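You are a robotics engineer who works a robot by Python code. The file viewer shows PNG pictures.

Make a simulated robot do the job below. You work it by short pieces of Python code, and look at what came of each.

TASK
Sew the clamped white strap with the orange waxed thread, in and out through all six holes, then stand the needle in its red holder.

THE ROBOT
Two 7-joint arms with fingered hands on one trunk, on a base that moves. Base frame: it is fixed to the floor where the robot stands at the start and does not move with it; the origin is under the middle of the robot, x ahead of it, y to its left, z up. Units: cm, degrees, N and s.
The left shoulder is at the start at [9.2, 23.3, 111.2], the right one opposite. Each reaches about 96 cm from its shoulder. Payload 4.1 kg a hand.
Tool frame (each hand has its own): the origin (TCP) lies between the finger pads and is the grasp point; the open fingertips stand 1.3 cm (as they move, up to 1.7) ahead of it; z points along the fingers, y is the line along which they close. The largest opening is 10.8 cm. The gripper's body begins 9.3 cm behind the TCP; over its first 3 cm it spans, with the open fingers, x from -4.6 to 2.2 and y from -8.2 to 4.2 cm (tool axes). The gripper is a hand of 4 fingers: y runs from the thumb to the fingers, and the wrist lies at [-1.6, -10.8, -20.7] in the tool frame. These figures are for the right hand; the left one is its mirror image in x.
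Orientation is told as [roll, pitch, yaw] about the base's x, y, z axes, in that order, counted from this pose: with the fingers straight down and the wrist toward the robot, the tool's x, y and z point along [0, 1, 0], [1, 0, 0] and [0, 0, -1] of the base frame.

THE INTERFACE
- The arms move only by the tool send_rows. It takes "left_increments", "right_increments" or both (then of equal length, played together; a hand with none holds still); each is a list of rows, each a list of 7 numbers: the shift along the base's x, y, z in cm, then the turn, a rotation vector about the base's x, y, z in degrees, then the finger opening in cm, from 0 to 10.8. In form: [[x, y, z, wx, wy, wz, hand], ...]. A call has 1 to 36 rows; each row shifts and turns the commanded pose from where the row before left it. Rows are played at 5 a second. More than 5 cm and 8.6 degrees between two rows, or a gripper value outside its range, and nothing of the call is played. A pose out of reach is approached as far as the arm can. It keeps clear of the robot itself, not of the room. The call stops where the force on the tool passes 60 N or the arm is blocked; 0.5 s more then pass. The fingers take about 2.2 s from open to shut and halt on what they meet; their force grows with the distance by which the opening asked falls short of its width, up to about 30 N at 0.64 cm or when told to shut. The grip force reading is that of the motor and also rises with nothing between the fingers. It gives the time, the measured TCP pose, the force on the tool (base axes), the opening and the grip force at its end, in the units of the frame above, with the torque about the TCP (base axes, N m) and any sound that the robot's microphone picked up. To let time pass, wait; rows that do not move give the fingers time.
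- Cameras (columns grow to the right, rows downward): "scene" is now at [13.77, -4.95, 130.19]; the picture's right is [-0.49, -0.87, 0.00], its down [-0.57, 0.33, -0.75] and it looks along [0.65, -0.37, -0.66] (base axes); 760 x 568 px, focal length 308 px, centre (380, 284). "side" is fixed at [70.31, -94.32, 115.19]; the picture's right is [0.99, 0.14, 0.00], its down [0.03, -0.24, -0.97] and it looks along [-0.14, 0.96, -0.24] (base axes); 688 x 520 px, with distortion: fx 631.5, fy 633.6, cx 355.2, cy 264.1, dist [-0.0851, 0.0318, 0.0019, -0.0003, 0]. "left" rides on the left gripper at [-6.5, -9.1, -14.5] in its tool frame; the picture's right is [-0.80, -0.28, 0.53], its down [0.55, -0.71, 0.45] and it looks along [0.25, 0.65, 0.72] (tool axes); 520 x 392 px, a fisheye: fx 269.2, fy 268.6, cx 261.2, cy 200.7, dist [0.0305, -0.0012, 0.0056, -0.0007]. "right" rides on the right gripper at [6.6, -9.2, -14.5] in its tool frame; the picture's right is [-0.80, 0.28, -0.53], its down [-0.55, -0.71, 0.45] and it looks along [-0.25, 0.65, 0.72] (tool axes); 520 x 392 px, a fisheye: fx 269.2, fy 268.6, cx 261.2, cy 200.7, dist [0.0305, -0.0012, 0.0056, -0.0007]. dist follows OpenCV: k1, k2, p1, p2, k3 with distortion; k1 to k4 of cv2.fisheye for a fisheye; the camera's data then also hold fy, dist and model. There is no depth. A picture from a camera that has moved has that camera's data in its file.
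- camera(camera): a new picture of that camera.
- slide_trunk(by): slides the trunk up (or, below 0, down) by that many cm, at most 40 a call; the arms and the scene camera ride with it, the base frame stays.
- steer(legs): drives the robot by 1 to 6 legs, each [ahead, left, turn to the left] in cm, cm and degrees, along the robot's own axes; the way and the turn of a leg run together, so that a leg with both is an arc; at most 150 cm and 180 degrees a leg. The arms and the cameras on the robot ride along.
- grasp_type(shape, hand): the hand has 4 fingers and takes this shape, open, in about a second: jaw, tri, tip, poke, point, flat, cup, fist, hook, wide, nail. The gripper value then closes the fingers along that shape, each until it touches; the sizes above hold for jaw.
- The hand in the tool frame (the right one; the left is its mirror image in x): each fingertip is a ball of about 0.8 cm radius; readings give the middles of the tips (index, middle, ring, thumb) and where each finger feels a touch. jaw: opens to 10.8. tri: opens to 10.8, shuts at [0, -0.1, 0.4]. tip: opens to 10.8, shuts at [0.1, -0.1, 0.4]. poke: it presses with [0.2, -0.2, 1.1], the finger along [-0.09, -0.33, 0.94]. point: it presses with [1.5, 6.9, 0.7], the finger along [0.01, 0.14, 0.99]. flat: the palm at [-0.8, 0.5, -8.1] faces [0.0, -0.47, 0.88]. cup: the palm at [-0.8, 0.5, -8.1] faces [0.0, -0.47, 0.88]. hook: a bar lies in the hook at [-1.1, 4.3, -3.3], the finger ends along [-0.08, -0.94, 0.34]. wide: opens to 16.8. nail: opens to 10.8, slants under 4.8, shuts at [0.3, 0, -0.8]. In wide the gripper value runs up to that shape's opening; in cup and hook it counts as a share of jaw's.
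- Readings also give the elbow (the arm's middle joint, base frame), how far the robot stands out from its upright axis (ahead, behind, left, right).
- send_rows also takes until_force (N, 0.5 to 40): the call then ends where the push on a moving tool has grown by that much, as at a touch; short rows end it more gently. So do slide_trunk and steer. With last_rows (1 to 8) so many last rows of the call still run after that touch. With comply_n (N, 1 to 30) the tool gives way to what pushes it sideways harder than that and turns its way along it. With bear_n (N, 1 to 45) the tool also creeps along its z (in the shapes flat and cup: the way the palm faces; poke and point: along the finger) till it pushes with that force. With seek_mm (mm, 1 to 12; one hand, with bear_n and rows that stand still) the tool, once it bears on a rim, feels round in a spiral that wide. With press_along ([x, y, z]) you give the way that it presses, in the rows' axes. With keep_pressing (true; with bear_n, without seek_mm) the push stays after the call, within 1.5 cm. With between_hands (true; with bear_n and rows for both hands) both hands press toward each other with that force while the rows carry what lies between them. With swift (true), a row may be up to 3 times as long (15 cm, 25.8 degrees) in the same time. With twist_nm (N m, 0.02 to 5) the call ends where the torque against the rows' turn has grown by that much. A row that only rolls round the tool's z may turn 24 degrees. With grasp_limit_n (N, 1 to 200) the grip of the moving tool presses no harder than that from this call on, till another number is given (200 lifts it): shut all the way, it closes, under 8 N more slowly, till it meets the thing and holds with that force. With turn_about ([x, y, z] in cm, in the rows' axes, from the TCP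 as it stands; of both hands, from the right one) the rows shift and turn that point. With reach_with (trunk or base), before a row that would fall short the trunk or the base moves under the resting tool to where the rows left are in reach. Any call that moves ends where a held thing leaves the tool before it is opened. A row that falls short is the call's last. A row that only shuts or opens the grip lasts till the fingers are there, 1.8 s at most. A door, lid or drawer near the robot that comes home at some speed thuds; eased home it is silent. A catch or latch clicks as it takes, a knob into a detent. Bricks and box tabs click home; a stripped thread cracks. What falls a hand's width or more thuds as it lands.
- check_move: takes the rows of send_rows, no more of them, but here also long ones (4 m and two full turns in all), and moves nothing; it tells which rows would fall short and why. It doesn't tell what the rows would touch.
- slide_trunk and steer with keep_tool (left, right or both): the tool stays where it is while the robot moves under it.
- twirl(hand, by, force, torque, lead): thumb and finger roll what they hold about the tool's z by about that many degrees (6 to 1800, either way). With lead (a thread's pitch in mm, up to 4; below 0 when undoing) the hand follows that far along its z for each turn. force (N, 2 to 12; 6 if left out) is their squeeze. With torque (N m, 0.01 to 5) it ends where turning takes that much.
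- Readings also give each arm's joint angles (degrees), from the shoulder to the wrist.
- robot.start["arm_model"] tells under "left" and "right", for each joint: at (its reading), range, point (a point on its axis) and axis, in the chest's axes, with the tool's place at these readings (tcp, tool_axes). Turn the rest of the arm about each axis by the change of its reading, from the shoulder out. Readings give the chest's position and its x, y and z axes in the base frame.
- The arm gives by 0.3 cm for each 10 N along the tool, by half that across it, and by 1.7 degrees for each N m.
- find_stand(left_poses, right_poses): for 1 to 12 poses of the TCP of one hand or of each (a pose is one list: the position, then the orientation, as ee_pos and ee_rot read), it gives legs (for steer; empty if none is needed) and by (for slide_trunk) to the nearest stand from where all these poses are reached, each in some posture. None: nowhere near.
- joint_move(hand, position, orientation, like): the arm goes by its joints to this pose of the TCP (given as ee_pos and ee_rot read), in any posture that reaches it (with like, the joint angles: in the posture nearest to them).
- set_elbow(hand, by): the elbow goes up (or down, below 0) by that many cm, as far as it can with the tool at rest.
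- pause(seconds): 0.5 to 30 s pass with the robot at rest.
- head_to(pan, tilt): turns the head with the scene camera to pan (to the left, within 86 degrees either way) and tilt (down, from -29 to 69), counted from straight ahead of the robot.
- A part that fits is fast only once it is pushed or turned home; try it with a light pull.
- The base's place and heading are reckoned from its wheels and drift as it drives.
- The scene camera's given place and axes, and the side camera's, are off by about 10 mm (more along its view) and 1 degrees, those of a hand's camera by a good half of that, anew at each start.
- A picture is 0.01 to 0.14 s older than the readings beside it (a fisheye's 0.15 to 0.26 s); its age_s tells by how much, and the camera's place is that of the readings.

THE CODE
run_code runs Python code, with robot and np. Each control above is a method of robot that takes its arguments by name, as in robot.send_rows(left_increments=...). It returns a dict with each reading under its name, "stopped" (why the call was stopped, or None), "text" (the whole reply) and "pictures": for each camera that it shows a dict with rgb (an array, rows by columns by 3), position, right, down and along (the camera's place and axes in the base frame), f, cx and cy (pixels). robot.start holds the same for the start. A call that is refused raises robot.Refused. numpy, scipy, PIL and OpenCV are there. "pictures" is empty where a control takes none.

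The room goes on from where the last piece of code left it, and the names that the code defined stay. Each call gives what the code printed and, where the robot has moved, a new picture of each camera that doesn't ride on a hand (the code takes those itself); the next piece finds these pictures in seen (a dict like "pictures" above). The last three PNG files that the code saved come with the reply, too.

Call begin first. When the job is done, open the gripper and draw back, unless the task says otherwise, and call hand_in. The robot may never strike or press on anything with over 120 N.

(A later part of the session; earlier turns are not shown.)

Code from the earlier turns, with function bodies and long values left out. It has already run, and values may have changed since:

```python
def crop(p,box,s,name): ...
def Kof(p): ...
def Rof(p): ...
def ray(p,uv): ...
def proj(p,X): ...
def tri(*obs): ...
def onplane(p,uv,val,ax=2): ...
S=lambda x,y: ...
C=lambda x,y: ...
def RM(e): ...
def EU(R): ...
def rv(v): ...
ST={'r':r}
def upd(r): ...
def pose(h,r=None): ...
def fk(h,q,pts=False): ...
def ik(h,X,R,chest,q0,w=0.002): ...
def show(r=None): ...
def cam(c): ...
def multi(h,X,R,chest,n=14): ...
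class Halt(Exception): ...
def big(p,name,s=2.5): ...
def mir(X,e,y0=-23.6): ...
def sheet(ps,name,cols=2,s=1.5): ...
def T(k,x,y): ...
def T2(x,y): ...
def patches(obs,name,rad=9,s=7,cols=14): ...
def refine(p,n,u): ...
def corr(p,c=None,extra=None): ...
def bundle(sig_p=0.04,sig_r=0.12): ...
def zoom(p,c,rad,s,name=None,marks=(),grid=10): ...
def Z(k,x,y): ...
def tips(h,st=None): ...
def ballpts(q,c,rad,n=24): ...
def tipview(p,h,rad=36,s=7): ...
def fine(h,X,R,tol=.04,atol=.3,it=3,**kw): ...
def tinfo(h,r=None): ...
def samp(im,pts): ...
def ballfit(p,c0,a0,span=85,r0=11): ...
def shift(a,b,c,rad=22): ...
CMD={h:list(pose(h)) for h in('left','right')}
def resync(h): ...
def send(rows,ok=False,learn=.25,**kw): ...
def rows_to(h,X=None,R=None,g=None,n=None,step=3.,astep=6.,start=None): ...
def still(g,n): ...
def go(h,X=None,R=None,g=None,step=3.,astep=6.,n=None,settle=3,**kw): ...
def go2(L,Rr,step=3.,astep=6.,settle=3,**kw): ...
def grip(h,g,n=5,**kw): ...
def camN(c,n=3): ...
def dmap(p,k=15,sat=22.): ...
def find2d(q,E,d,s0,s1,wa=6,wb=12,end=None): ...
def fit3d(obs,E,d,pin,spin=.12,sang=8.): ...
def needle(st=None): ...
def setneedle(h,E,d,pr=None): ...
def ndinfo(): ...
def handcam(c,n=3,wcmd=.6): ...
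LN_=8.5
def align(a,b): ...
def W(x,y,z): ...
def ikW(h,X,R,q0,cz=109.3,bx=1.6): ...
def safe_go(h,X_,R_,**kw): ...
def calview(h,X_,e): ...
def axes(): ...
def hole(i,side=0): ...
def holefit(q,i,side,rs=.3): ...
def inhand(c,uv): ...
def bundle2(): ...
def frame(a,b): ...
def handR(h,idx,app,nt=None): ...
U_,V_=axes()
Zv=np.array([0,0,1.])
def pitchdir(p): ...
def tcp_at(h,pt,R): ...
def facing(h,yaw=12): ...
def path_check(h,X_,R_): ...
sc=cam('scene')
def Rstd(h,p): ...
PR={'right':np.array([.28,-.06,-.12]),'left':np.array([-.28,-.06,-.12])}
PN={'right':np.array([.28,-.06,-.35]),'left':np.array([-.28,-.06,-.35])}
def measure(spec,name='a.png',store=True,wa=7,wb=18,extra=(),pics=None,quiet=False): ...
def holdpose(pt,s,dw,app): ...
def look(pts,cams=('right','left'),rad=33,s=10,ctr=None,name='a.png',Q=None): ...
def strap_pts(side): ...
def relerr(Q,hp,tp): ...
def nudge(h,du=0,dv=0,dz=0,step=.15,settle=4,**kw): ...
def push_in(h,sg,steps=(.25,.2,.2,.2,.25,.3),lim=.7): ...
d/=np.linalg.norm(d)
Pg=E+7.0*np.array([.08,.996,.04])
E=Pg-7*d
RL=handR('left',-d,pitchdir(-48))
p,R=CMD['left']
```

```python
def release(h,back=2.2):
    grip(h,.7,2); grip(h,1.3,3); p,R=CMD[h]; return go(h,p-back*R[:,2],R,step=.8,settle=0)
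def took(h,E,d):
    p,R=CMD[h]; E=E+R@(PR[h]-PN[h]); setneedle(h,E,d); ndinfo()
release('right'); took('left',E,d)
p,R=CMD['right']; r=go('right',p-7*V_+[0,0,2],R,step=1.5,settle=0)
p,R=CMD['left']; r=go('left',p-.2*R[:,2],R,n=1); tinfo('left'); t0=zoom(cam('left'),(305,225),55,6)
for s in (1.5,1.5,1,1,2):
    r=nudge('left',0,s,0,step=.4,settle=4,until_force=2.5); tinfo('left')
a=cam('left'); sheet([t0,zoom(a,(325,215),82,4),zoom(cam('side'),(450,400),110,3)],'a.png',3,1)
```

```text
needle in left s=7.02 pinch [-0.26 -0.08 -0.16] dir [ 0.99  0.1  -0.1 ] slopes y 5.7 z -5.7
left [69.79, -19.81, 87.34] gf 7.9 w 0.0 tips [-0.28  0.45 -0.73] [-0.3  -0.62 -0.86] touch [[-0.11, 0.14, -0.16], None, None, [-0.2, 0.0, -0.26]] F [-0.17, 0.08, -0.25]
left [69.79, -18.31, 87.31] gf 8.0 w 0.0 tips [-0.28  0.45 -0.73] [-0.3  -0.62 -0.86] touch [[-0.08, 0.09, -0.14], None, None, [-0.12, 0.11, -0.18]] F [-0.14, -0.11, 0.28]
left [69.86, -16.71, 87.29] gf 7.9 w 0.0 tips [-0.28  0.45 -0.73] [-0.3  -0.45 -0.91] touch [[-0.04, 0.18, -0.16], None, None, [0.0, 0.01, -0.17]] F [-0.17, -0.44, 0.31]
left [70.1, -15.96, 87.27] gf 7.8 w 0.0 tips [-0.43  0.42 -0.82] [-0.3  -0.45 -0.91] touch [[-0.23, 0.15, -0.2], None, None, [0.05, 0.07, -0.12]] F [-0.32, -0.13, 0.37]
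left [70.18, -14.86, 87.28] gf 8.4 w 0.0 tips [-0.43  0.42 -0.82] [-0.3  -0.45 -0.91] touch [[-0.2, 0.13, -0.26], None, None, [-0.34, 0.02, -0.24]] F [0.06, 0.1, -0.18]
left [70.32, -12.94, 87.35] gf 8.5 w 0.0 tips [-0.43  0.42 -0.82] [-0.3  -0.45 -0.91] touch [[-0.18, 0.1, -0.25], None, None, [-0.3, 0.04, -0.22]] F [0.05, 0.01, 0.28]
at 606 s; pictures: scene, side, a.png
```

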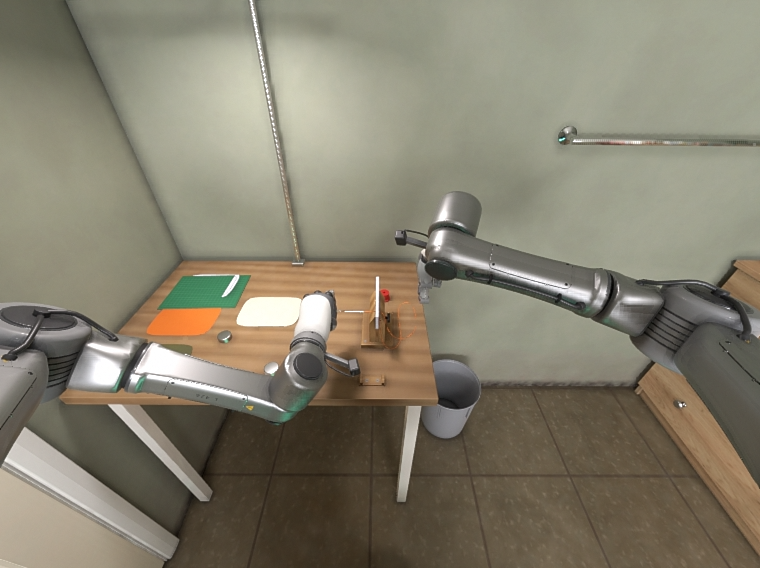

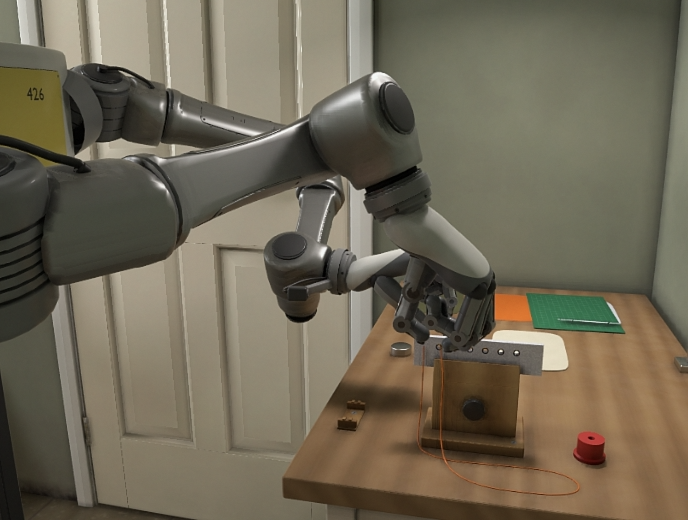

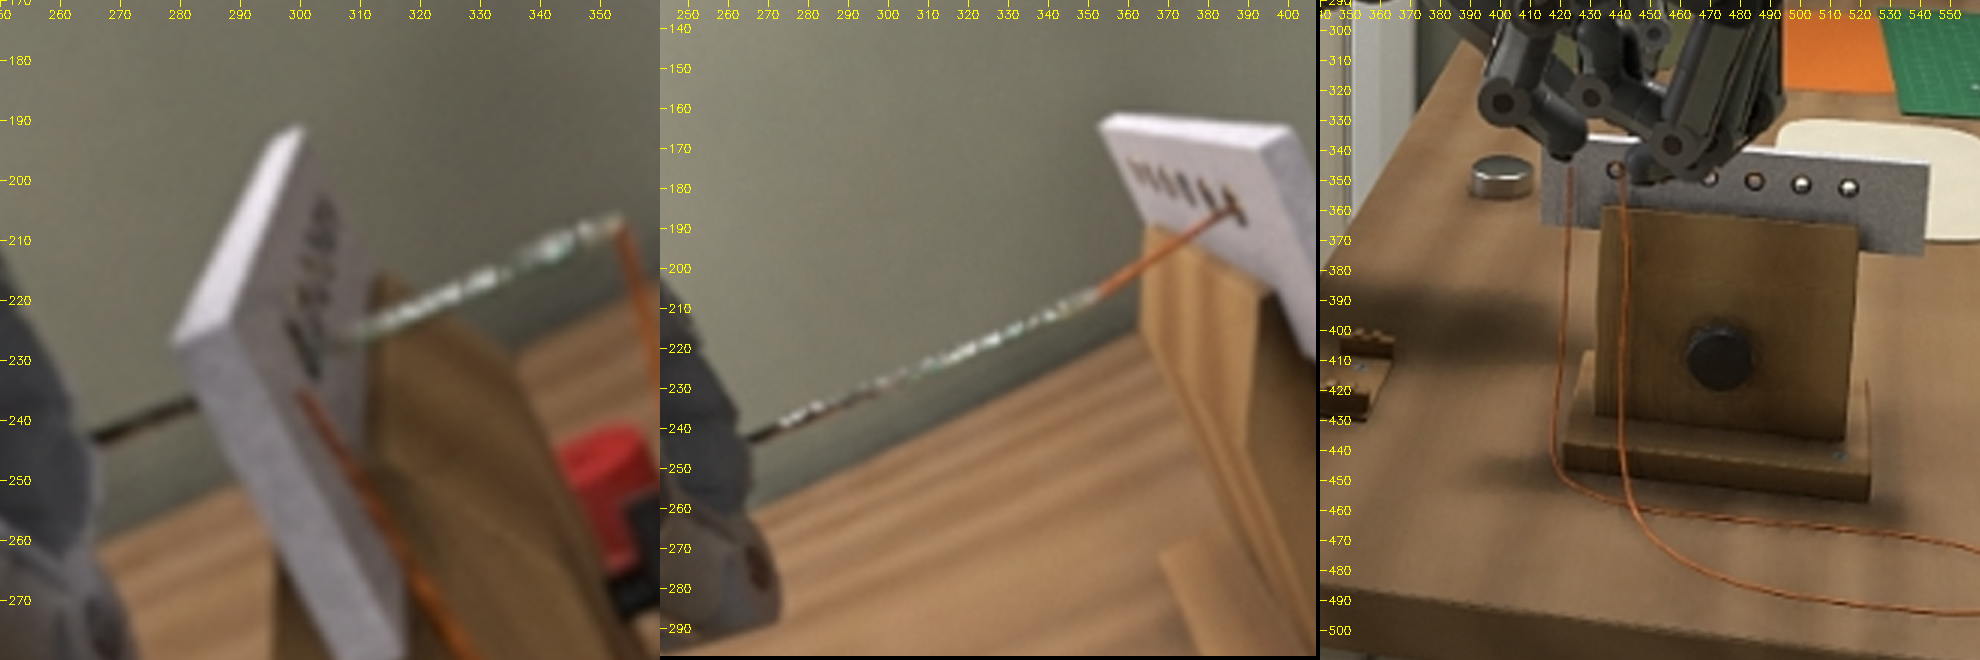

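```python
PARK={'right':(np.array([56,-42,104.]),Rstd('right',-5))}
r=go('right',*PARK['right'],step=2.5,astep=4,settle=0)
def pullpose(i,sg,dist,dirn,app):
    """eye end at dist from the hole mouth along dirn"""
    dirn=np.array(dirn,float); dirn/=np.linalg.norm(dirn); return holdpose(hole(i,sg)+dist*dirn,0,dirn,app)
DL=0.12*U_+.78*V_+.6*Zv; APL=pitchdir(-55)
for dist in (15,30,45,55,64):
    X,R=pullpose(0,1,dist,DL,APL); q_,er=ikW('left',X,R,np.array(ST['r']['left_joint angles']),115); pts=np.array([rv([0,0,-4.2])@x+[1.6,-19,115] for x in fk('left',q_,True)[2]])
    print(dist,X,EU(R),np.round(q_),round(er,1),'elbow',pts[3],'wrist',pts[5])
X,R=pullpose(0,1,12,DL,APL); r=go('left',X,R,step=1,astep=3); tinfo('left'); print(r['left_elbow'])
X,R=pullpose(0,1,25,DL,APL); r=go('left',X,R,step=1,astep=3); tinfo('left'); print(r['left_elbow'],r['left_joint angles'])
zoom(cam('left'),(325,215),82,4,'a.png');
```

```text
15 [ 73.62  -5.39 100.84] [ 44.77 -45.84 -50.76] [ 52.  62. -72. 114. -33. -54.  79.] 0.0 elbow [ 37.48  31.13 106.72] wrist [ 51.26   0.76 104.11]
30 [ 76.41   6.22 109.92] [ 44.77 -45.84 -50.76] [ 50.  77. -59. 112. -26. -35.  81.] 0.0 elbow [ 31.36  37.05 113.17] wrist [ 54.06  12.37 113.19]
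45 [ 79.2   17.83 119.  ] [ 44.77 -45.84 -50.76] [ 44.  84. -41. 102.  -7. -15.  67.] 0.0 elbow [ 27.49  39.17 115.62] wrist [ 56.85  23.98 122.27]
55 [ 81.06  25.57 125.05] [ 44.77 -45.84 -50.76] [ 53.  89. -48.  91.  12.  -3.  55.] 0.0 elbow [ 26.69  39.28 120.09] wrist [ 58.71  31.72 128.32]
64 [ 82.74  32.53 130.5 ] [ 44.77 -45.84 -50.76] [ 69.  90. -62.  70.  -6.  16.  77.] 0.0 elbow [ 28.3   38.04 123.39] wrist [ 60.38  38.69 133.77]
left [73.12, -7.6, 99.0] gf 7.9 w 0.0 tips [-0.43  0.42 -0.82] [-0.3  -0.45 -0.91] touch [[-0.25, 0.1, -0.12], None, None, [-0.39, 0.0, -0.22]] F [-0.01, -0.12, 0.06]
[42.71, 26.56, 119.23]
left [75.43, 2.39, 107.05] gf 7.6 w 0.0 tips [-0.43  0.42 -0.82] [-0.36 -0.59 -0.88] touch [[-0.25, 0.02, -0.25], None, None, [-0.29, -0.03, -0.18]] F [-0.13, -0.1, -0.3]
[35.28, 33.16, 125.03] [88.5, 78.6, -111.7, 113.5, -37.7, -50.0, 111.0]
at 616 s; pictures: scene, side, a.png
```

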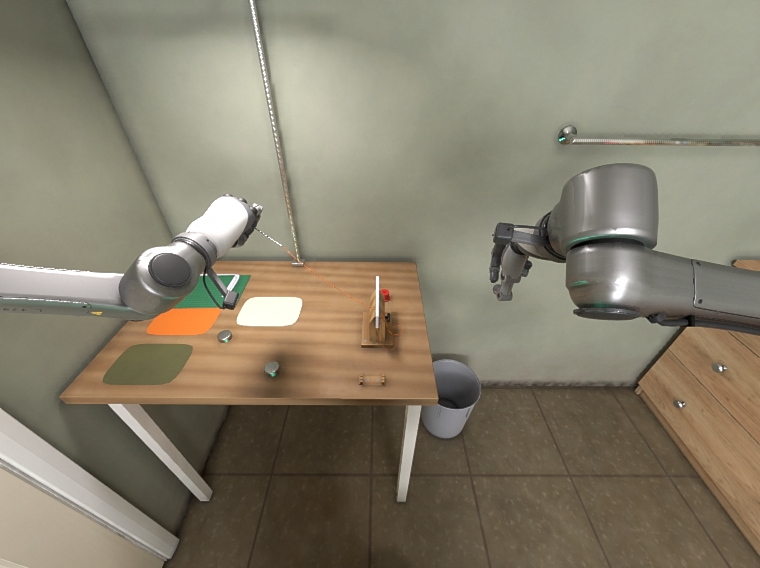

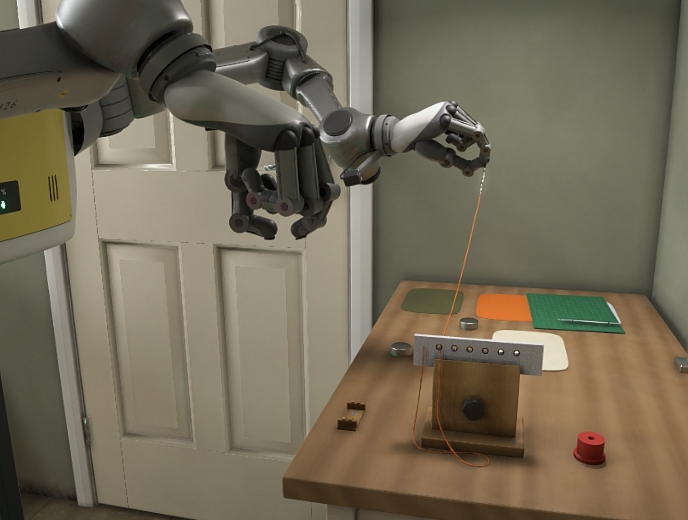

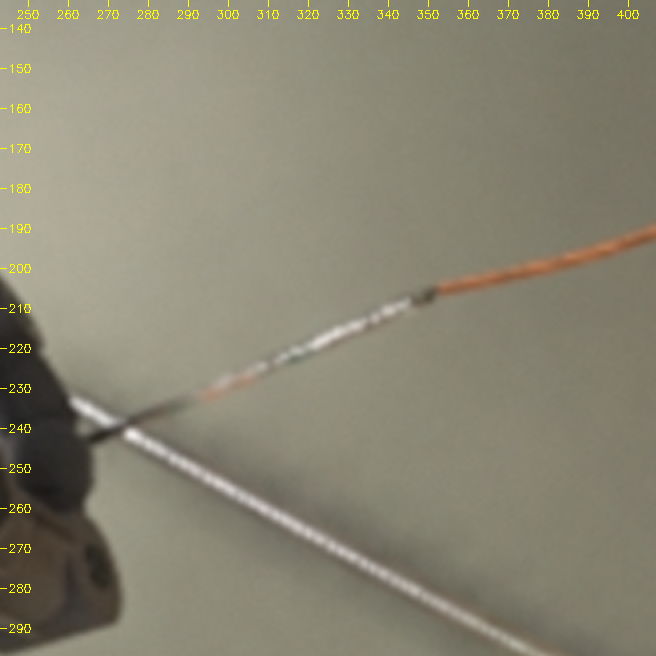

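```python
print('lamp end',tri((sc_l:=dict(sc),(0,0)),(sc_l,(1,1))) if False else '')
def armpts(h):
    r=ST['r']; A=np.array(r['chest axes']).T; return np.array([A@x+r['chest position'] for x in fk(h,np.array(r[h+'_joint angles']),True)[2]])
APL=pitchdir(-25); DL=0.1*U_+.76*V_+.62*Zv
for dist in (32,39,46,52):
    X,R=pullpose(0,1,dist,DL,APL); r=go('left',X,R,step=1,astep=3,until_force=2.5); ap=armpts('left'); print(dist,r['left_ee_pos'],r['left_mean force'],'elbow',r['left_elbow'],'wrist',ap[5],r['left_joint angles'])
    if r['left_elbow'][1]>38: break
s_=camN('side',2); zoom(s_,(455,390),66,10,'a.png');
```

```text
lamp end 
32 [75.84, 7.22, 112.04] [-0.21, -0.14, -0.43] elbow [33.92, 30.33, 133.43] wrist [ 55.21   6.08 123.59] [112.5, 78.2, -121.7, 119.7, 17.0, -52.9, 80.0]
39 [77.19, 12.64, 116.57] [0.09, -0.24, 0.17] elbow [30.78, 32.57, 134.02] wrist [ 56.45  11.44 128.02] [117.0, 83.8, -122.7, 115.4, 22.8, -44.4, 71.3]
46 [78.3, 17.94, 120.8] [-0.13, -0.02, -0.08] elbow [28.22, 33.74, 134.6] wrist [ 57.57  16.76 132.27] [120.8, 87.6, -123.0, 109.8, 31.8, -37.5, 60.1]
52 [79.27, 22.52, 124.62] [0.01, 0.02, -0.14] elbow [26.79, 34.23, 135.19] wrist [ 58.47  21.33 136.02] [124.8, 89.2, -124.1, 103.8, 42.7, -32.6, 48.1]
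at 631 s; pictures: scene, side, a.png
```

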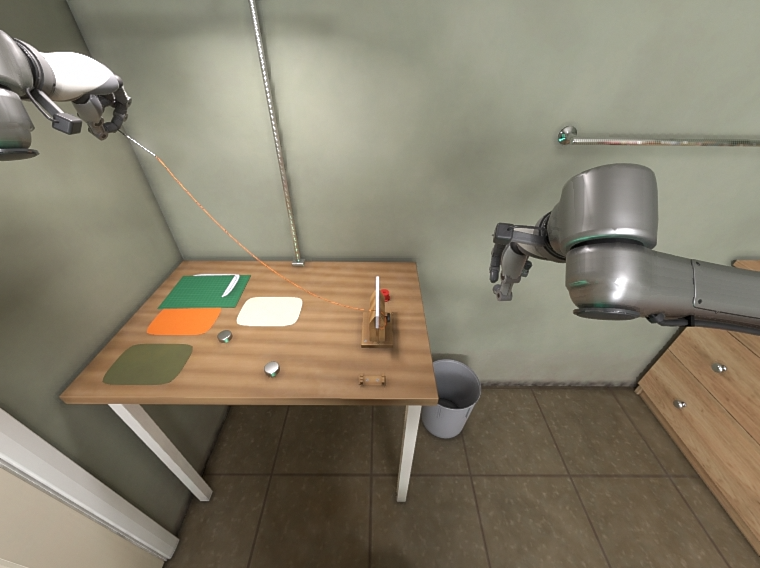

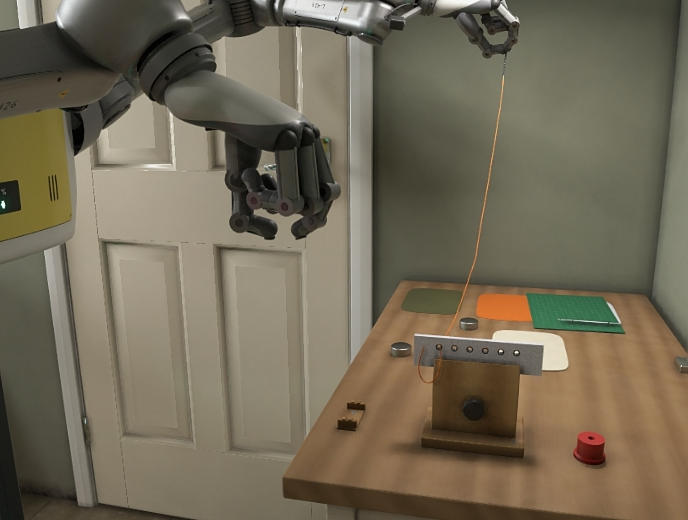

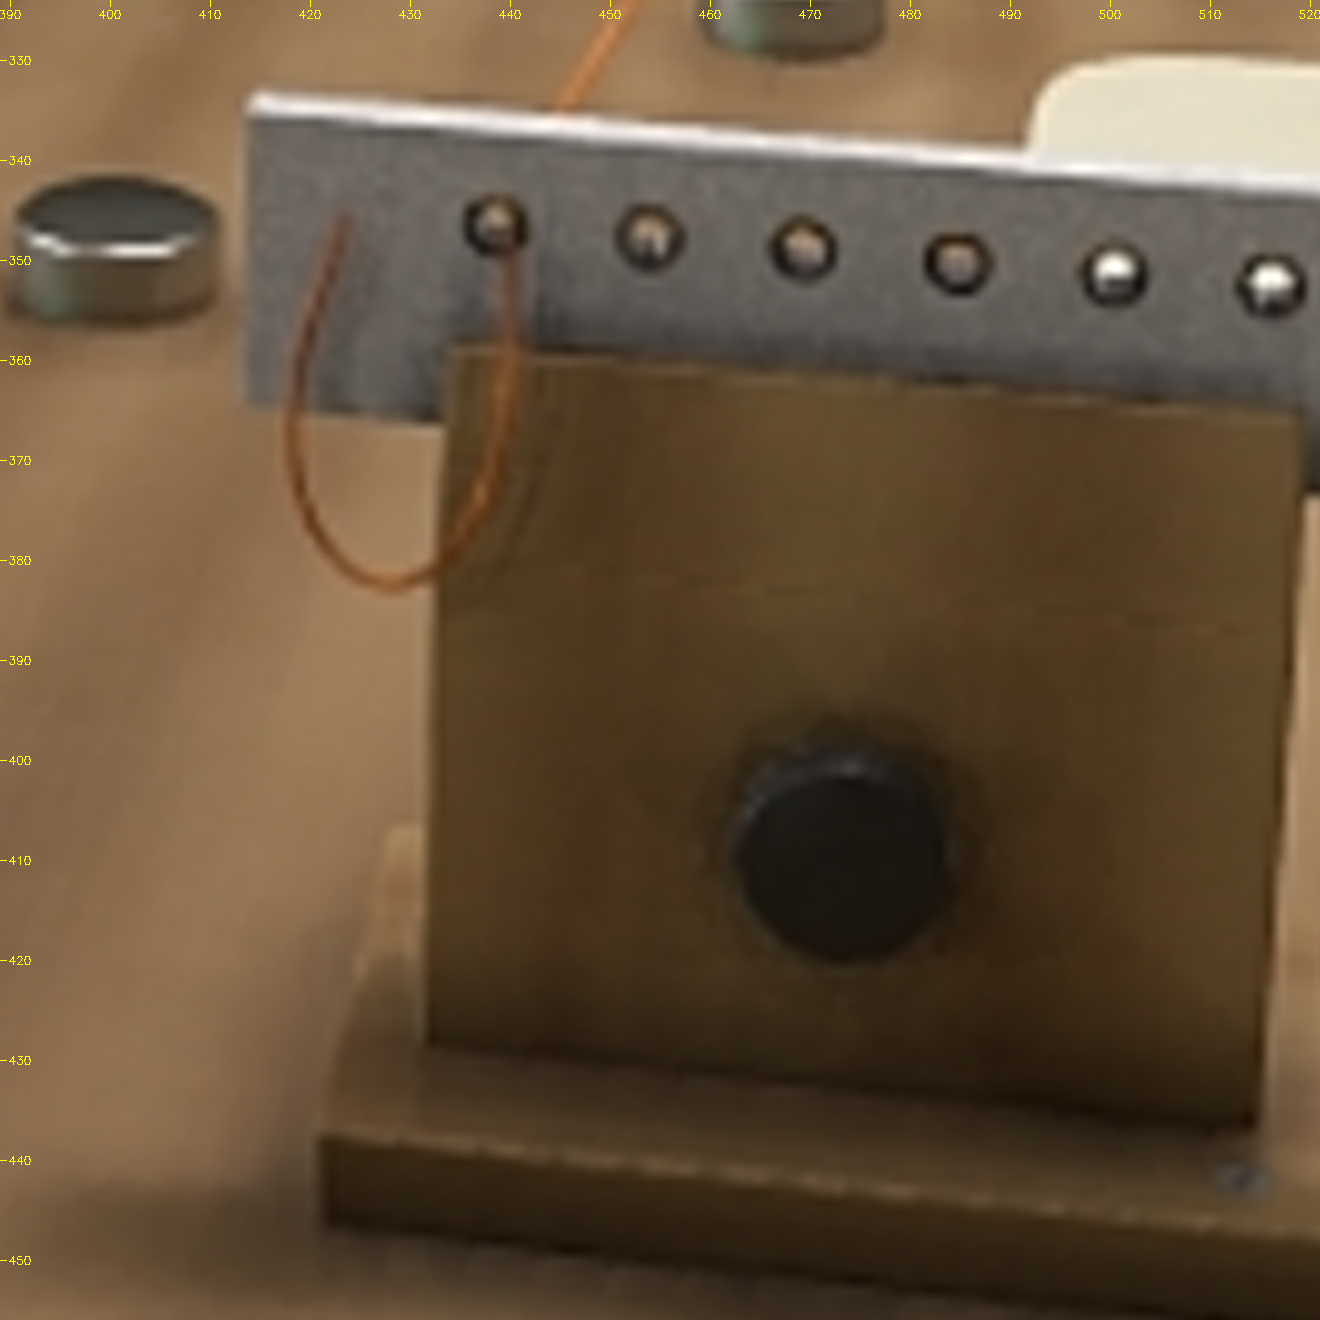

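```python
def pull_steps(h,i,sg,dists,dirn,app,lim=1.2,view=None):
    dn=np.array(dirn)/np.linalg.norm(dirn); r=grip(h,0,6); F0=np.array(r[h+'_mean force'])
    for dist in dists:
        X,R=pullpose(i,sg,dist,dirn,app); r=go(h,X,R,step=.3,settle=5); F=np.array(r[h+'_mean force'])-F0; T_=-F@dn
        print('%.1f tension %.2f'%(dist,T_),end=' | ')
        if T_>lim: print('snug'); return dist
    print(); return None
X,R=pullpose(0,1,58,DL,APL); r=go('left',X,R,step=.6,until_force=2); print(r['left_elbow'],armpts('left')[5])
t0=zoom(camN('side',2),(440,352),33,10)
ds=pull_steps('left',0,1,np.arange(58.5,61.1,.5),DL,APL)
sheet([t0,zoom(camN('side',2),(440,352),33,10),zoom(cam('left'),(325,215),82,4)],'a.png',3,1); tinfo('left')
```

```text
[26.34, 34.42, 135.61] [ 59.47  25.83 139.83]
58.5 tension 0.32 | 59.0 tension 0.30 | 59.5 tension 0.17 | 60.0 tension 0.06 | 60.5 tension 0.09 | 61.0 tension 0.28 | 
left [80.66, 29.29, 130.3] gf 8.3 w 0.0 tips [-0.43  0.42 -0.82] [-0.28 -0.45 -0.9 ] touch [[-0.33, 0.05, -0.16], None, None, [-0.24, -0.04, -0.08]] F [-0.08, -0.28, 0.19]
at 647 s; pictures: scene, side, a.png
```

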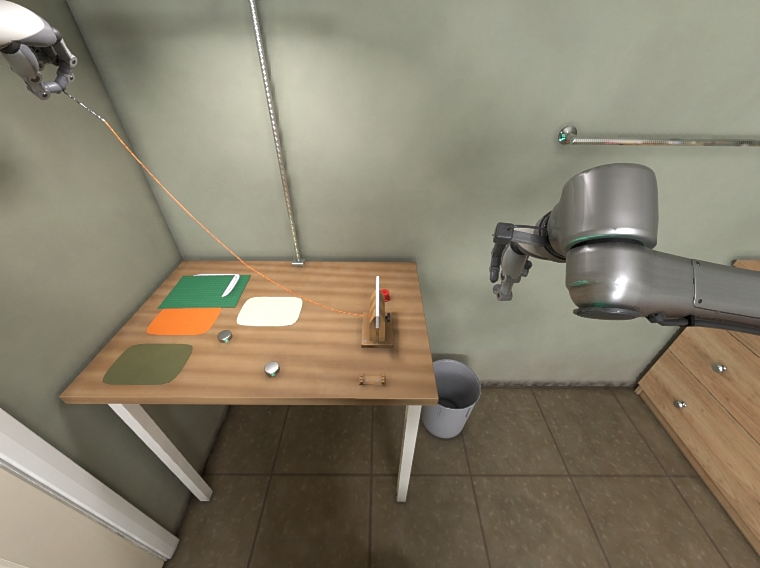

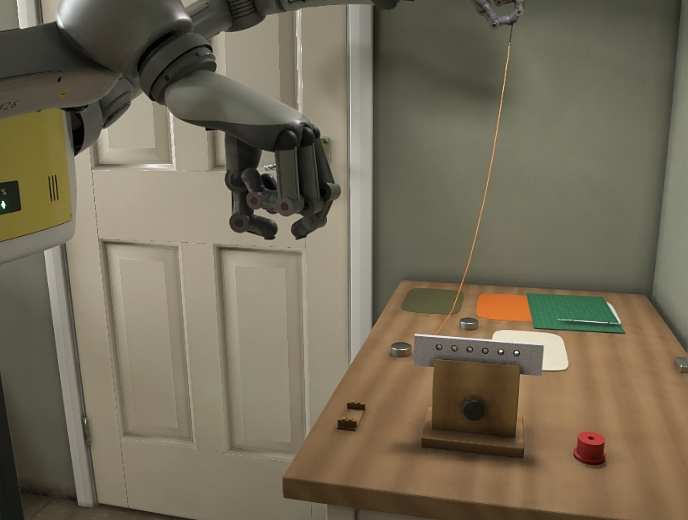

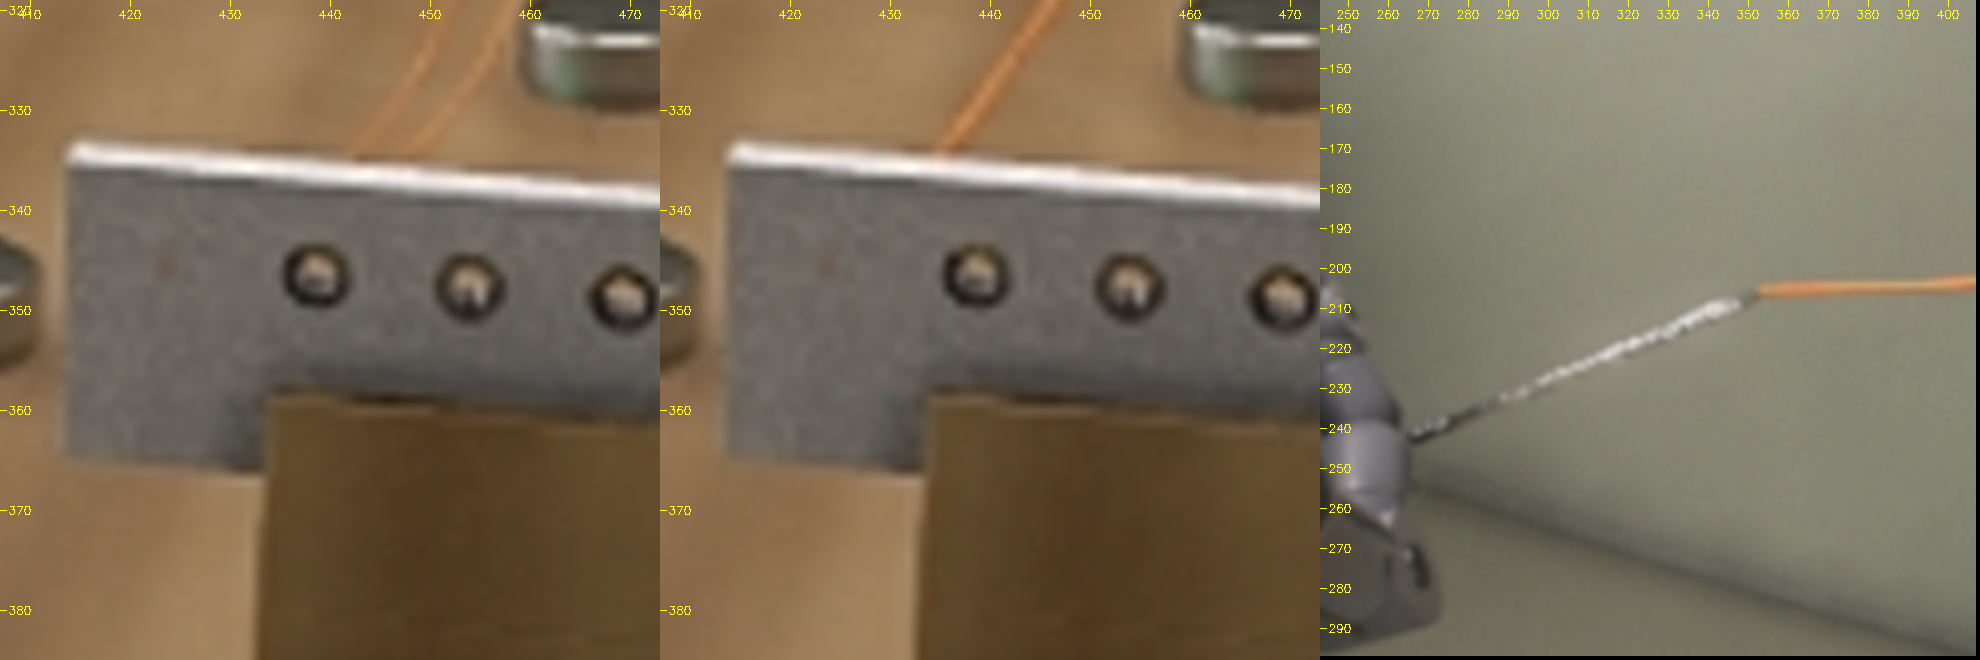

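```python
Rv=handR('right',V_,pitchdir(-10)); r=go('right',[66,-26,94],Rv,step=2,astep=4,settle=0); r=go('right',[69,-19,93.5],Rv,step=1.5,settle=5); show()
q=handcam('right'); sc=camN('scene',3)
zoom(q,proj(q,hole(0,1))[0],50,12,'a.png',marks=proj(q,[hole(0,1),hole(-1,1),hole(1,1)])); zoom(sc,(365,312),35,14,'b.png');
```

```text
t 652.6 stopped None
  left [80.63, 29.37, 130.31] [35.4, -25.7, -27.2] F [0.0, 0.2, -0.6] w 0.0 gf 7.7 nail q [128.6, 88.7, -123.0, 92.0, 65.4, -29.2, 23.3] elb [26.43, 33.81, 136.24]
  right [68.8, -19.08, 93.47] [6.7, -9.2, -10.7] F [0.5, -1.2, -0.1] w 1.22 gf 0.1 nail q [70.2, 26.8, -69.3, 106.3, 27.9, -92.3, 95.8] elb [44.45, -52.7, 105.96]
at 653 s; pictures: scene, side, a.png, b.png
```

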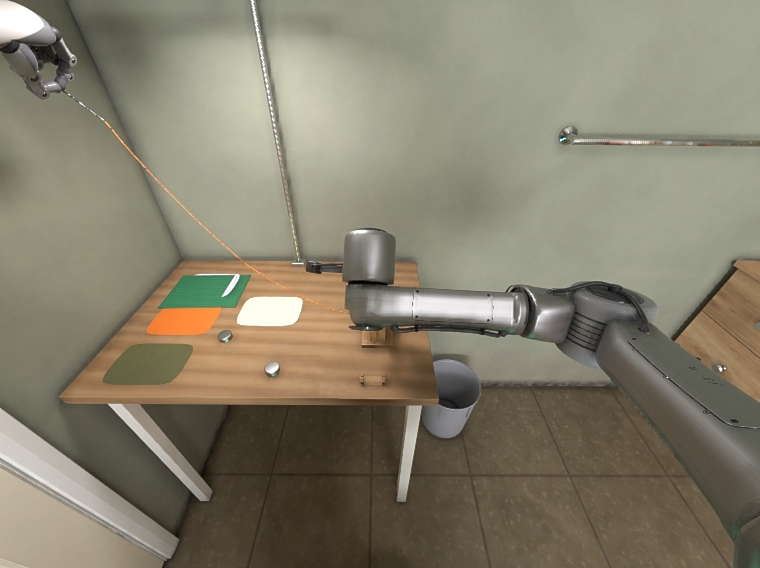

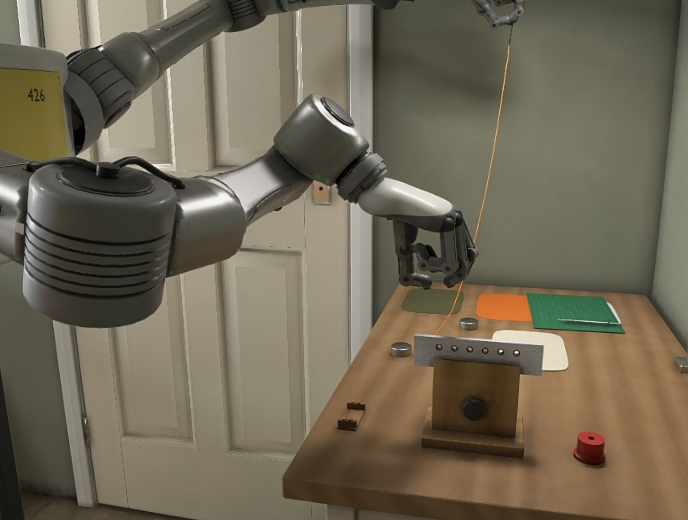

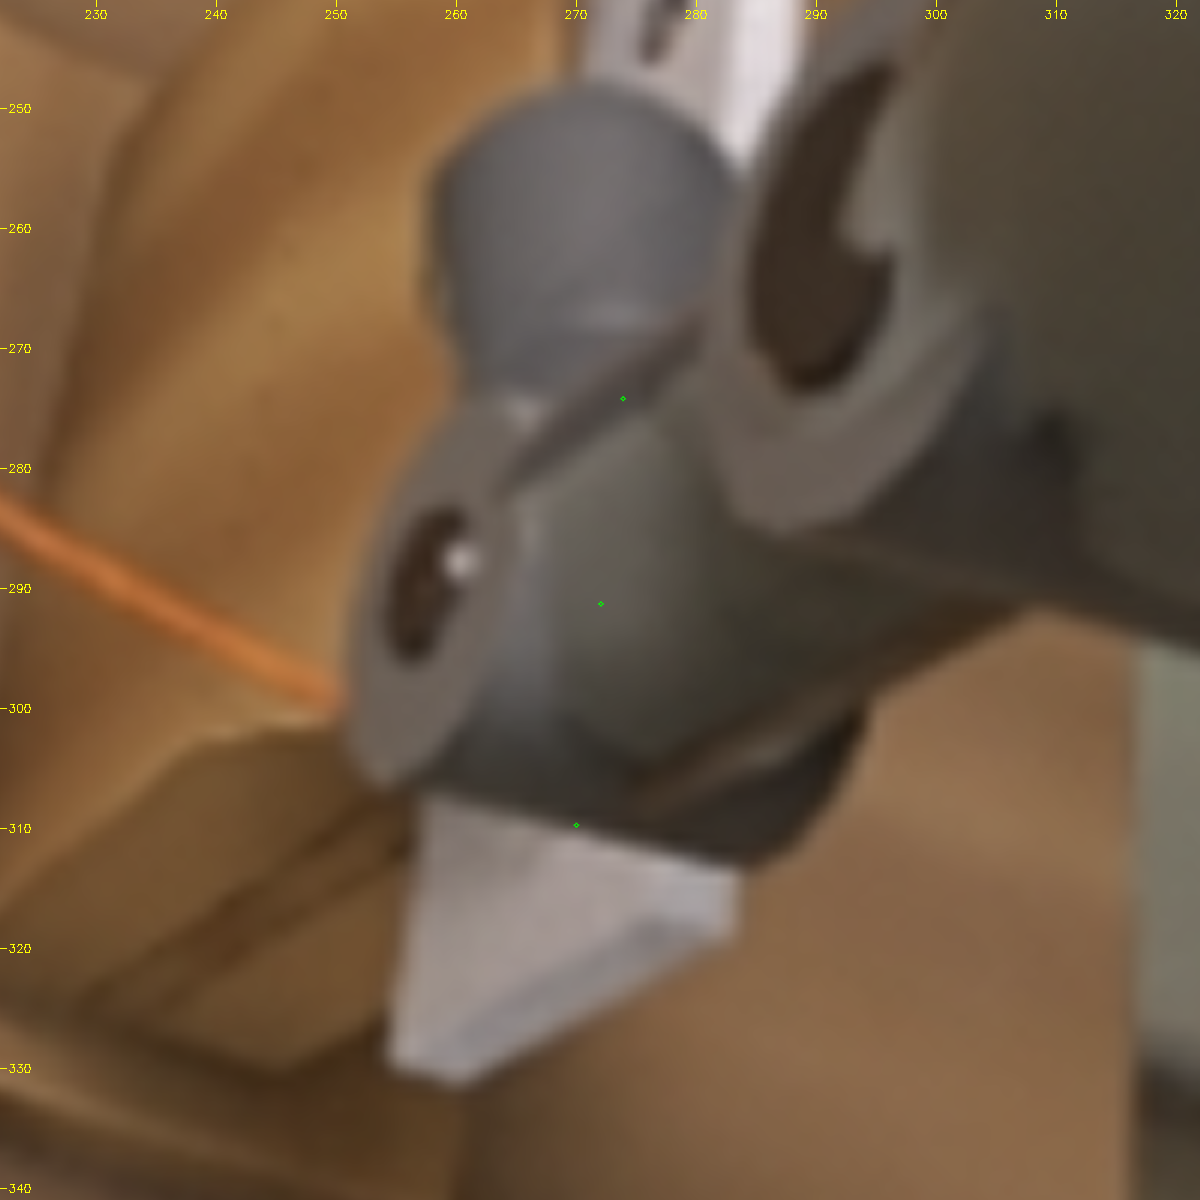

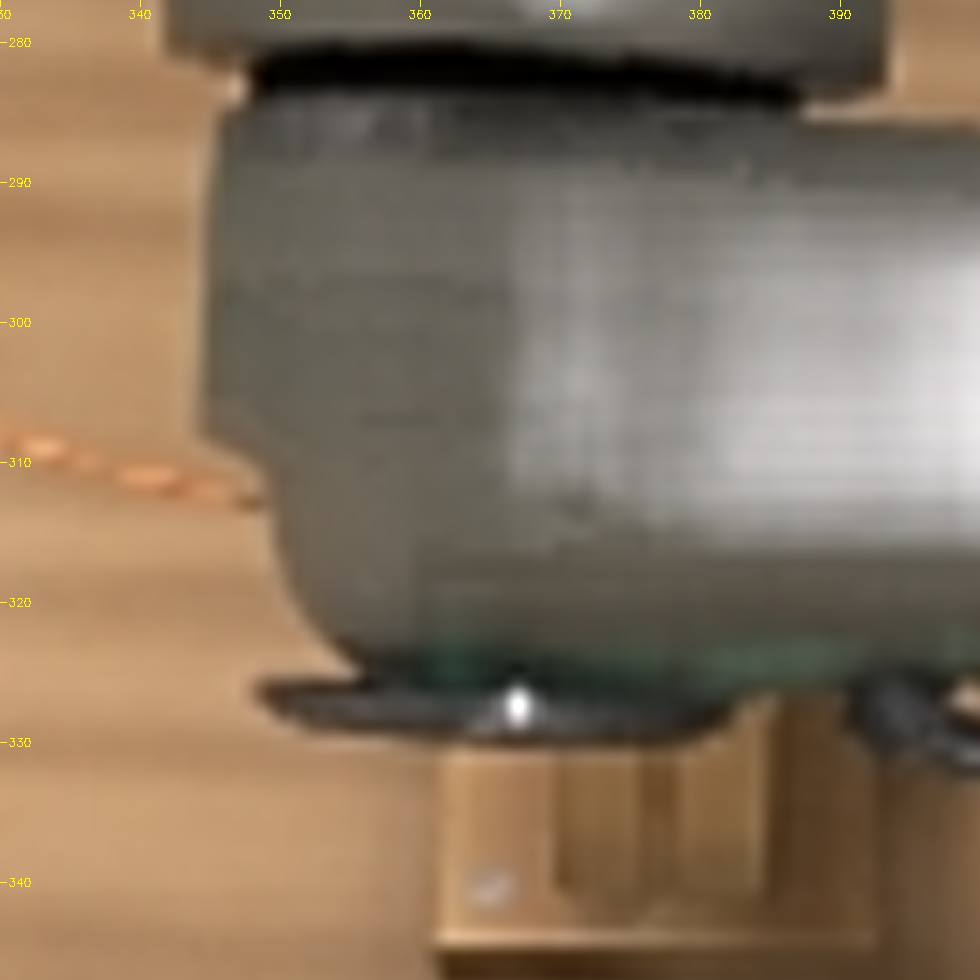

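```python
r=go('right',[66,-24,92.5],handR('right',V_,pitchdir(12)),step=1.5,astep=3,settle=5)
q=handcam('right'); zoom(q,proj(q,hole(0,1))[0],50,12,'a.png',marks=proj(q,[hole(0,1),hole(-1,1),hole(1,1)])); big(q,'b.png',2);
```

```text
at 655 s; pictures: scene, side, a.png, b.png
```

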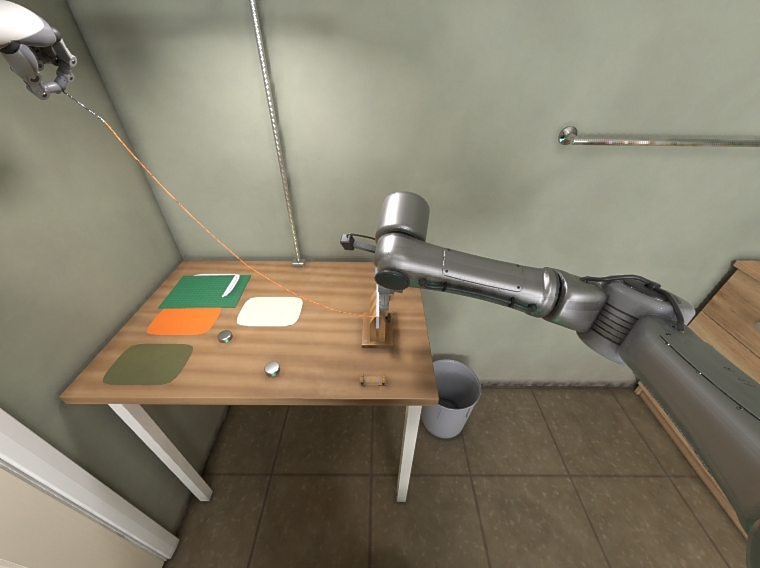

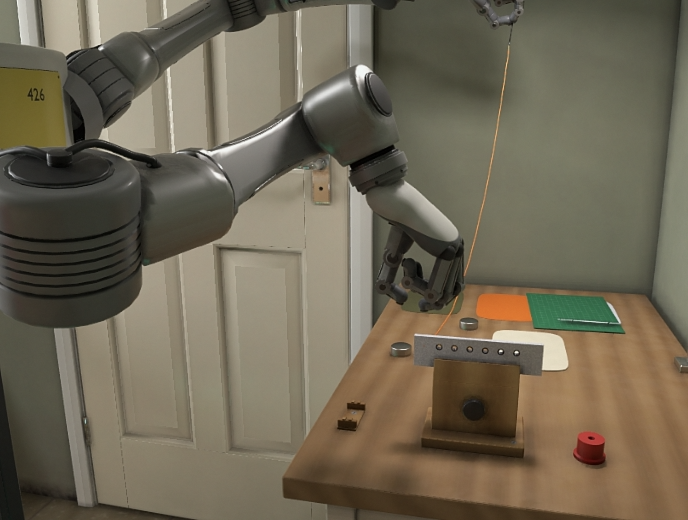

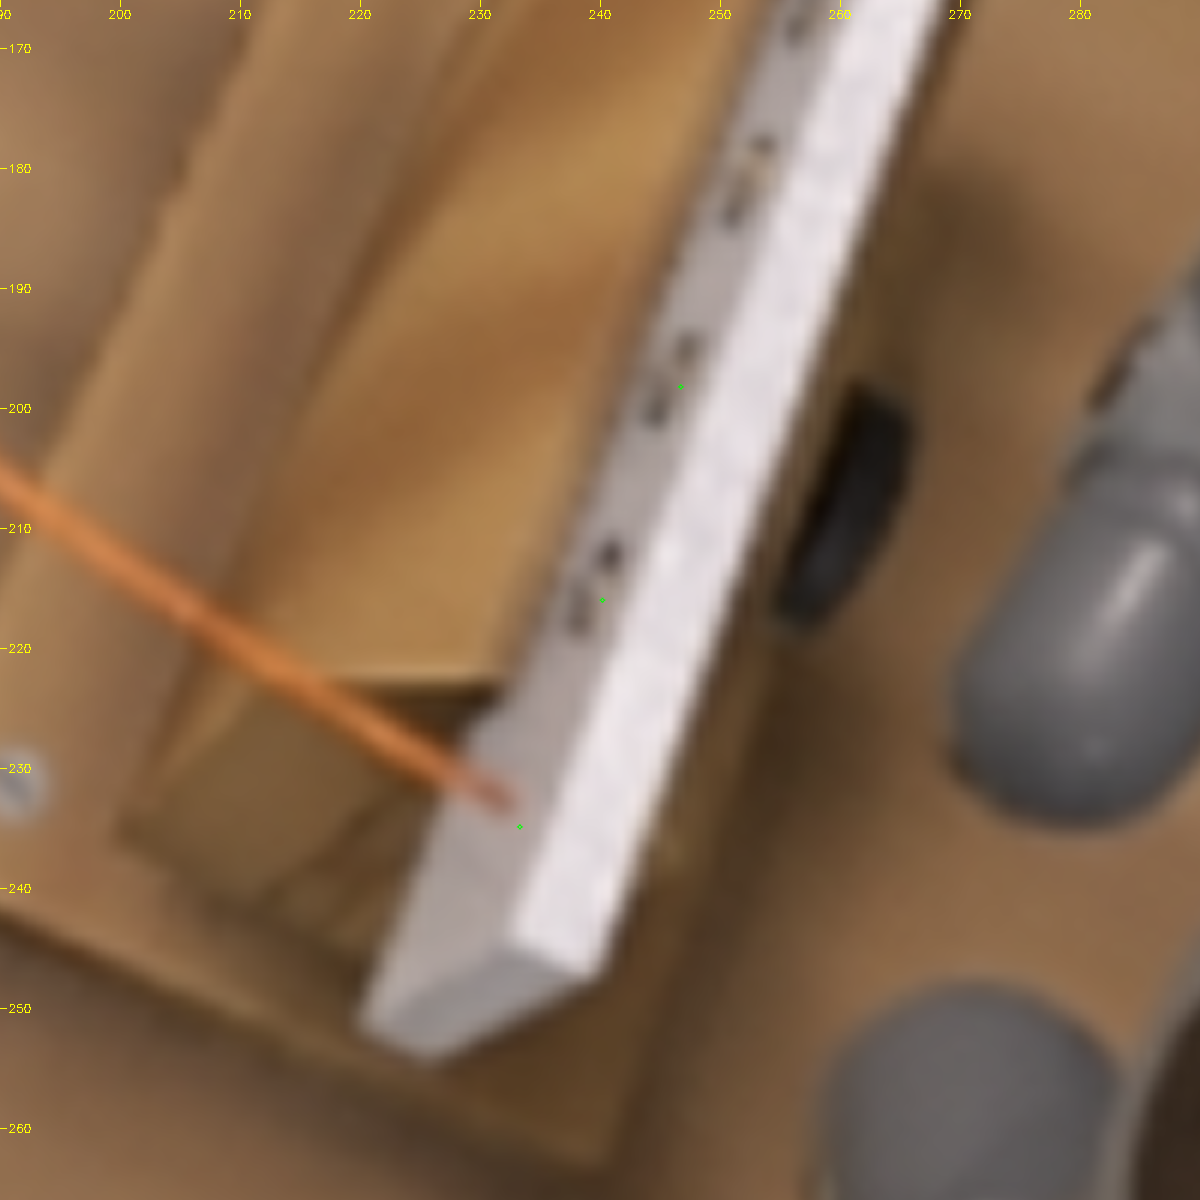

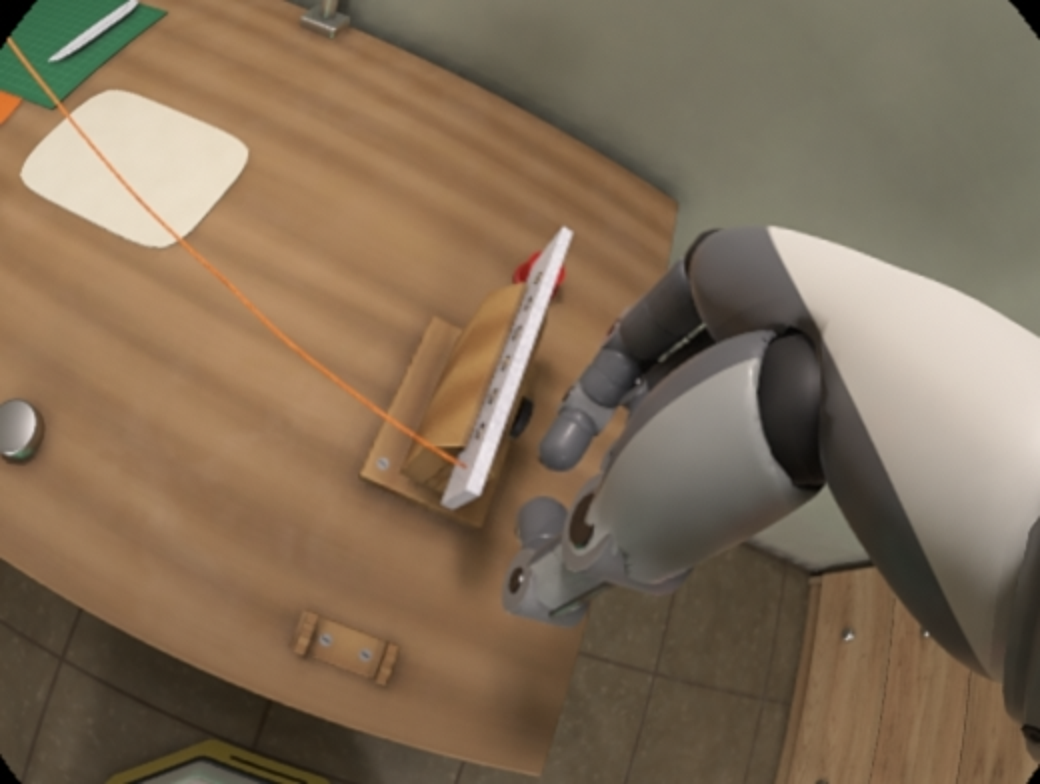

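```python
print([x for x in ST['r']['text'].split('\n') if 'sound' in x or 'heard' in x or 'stops' in x])
tl=[]
for dist in (55,48,40,30):
    X,R=pullpose(0,1,dist,DL,APL); r=go('left',X,R,step=1,settle=6); q=handcam('right',1); tl.append(zoom(q,(215,235),55,6)); tl.append(zoom(cam('side'),(435,385),66,5))
sheet([tl[0],tl[2],tl[4],tl[1],tl[3],tl[5]],'a.png',3,1); sheet(tl[6:],'b.png',2,1)
```

```text
['stops so far: 1']
at 667 s; pictures: scene, side, a.png, b.png
```

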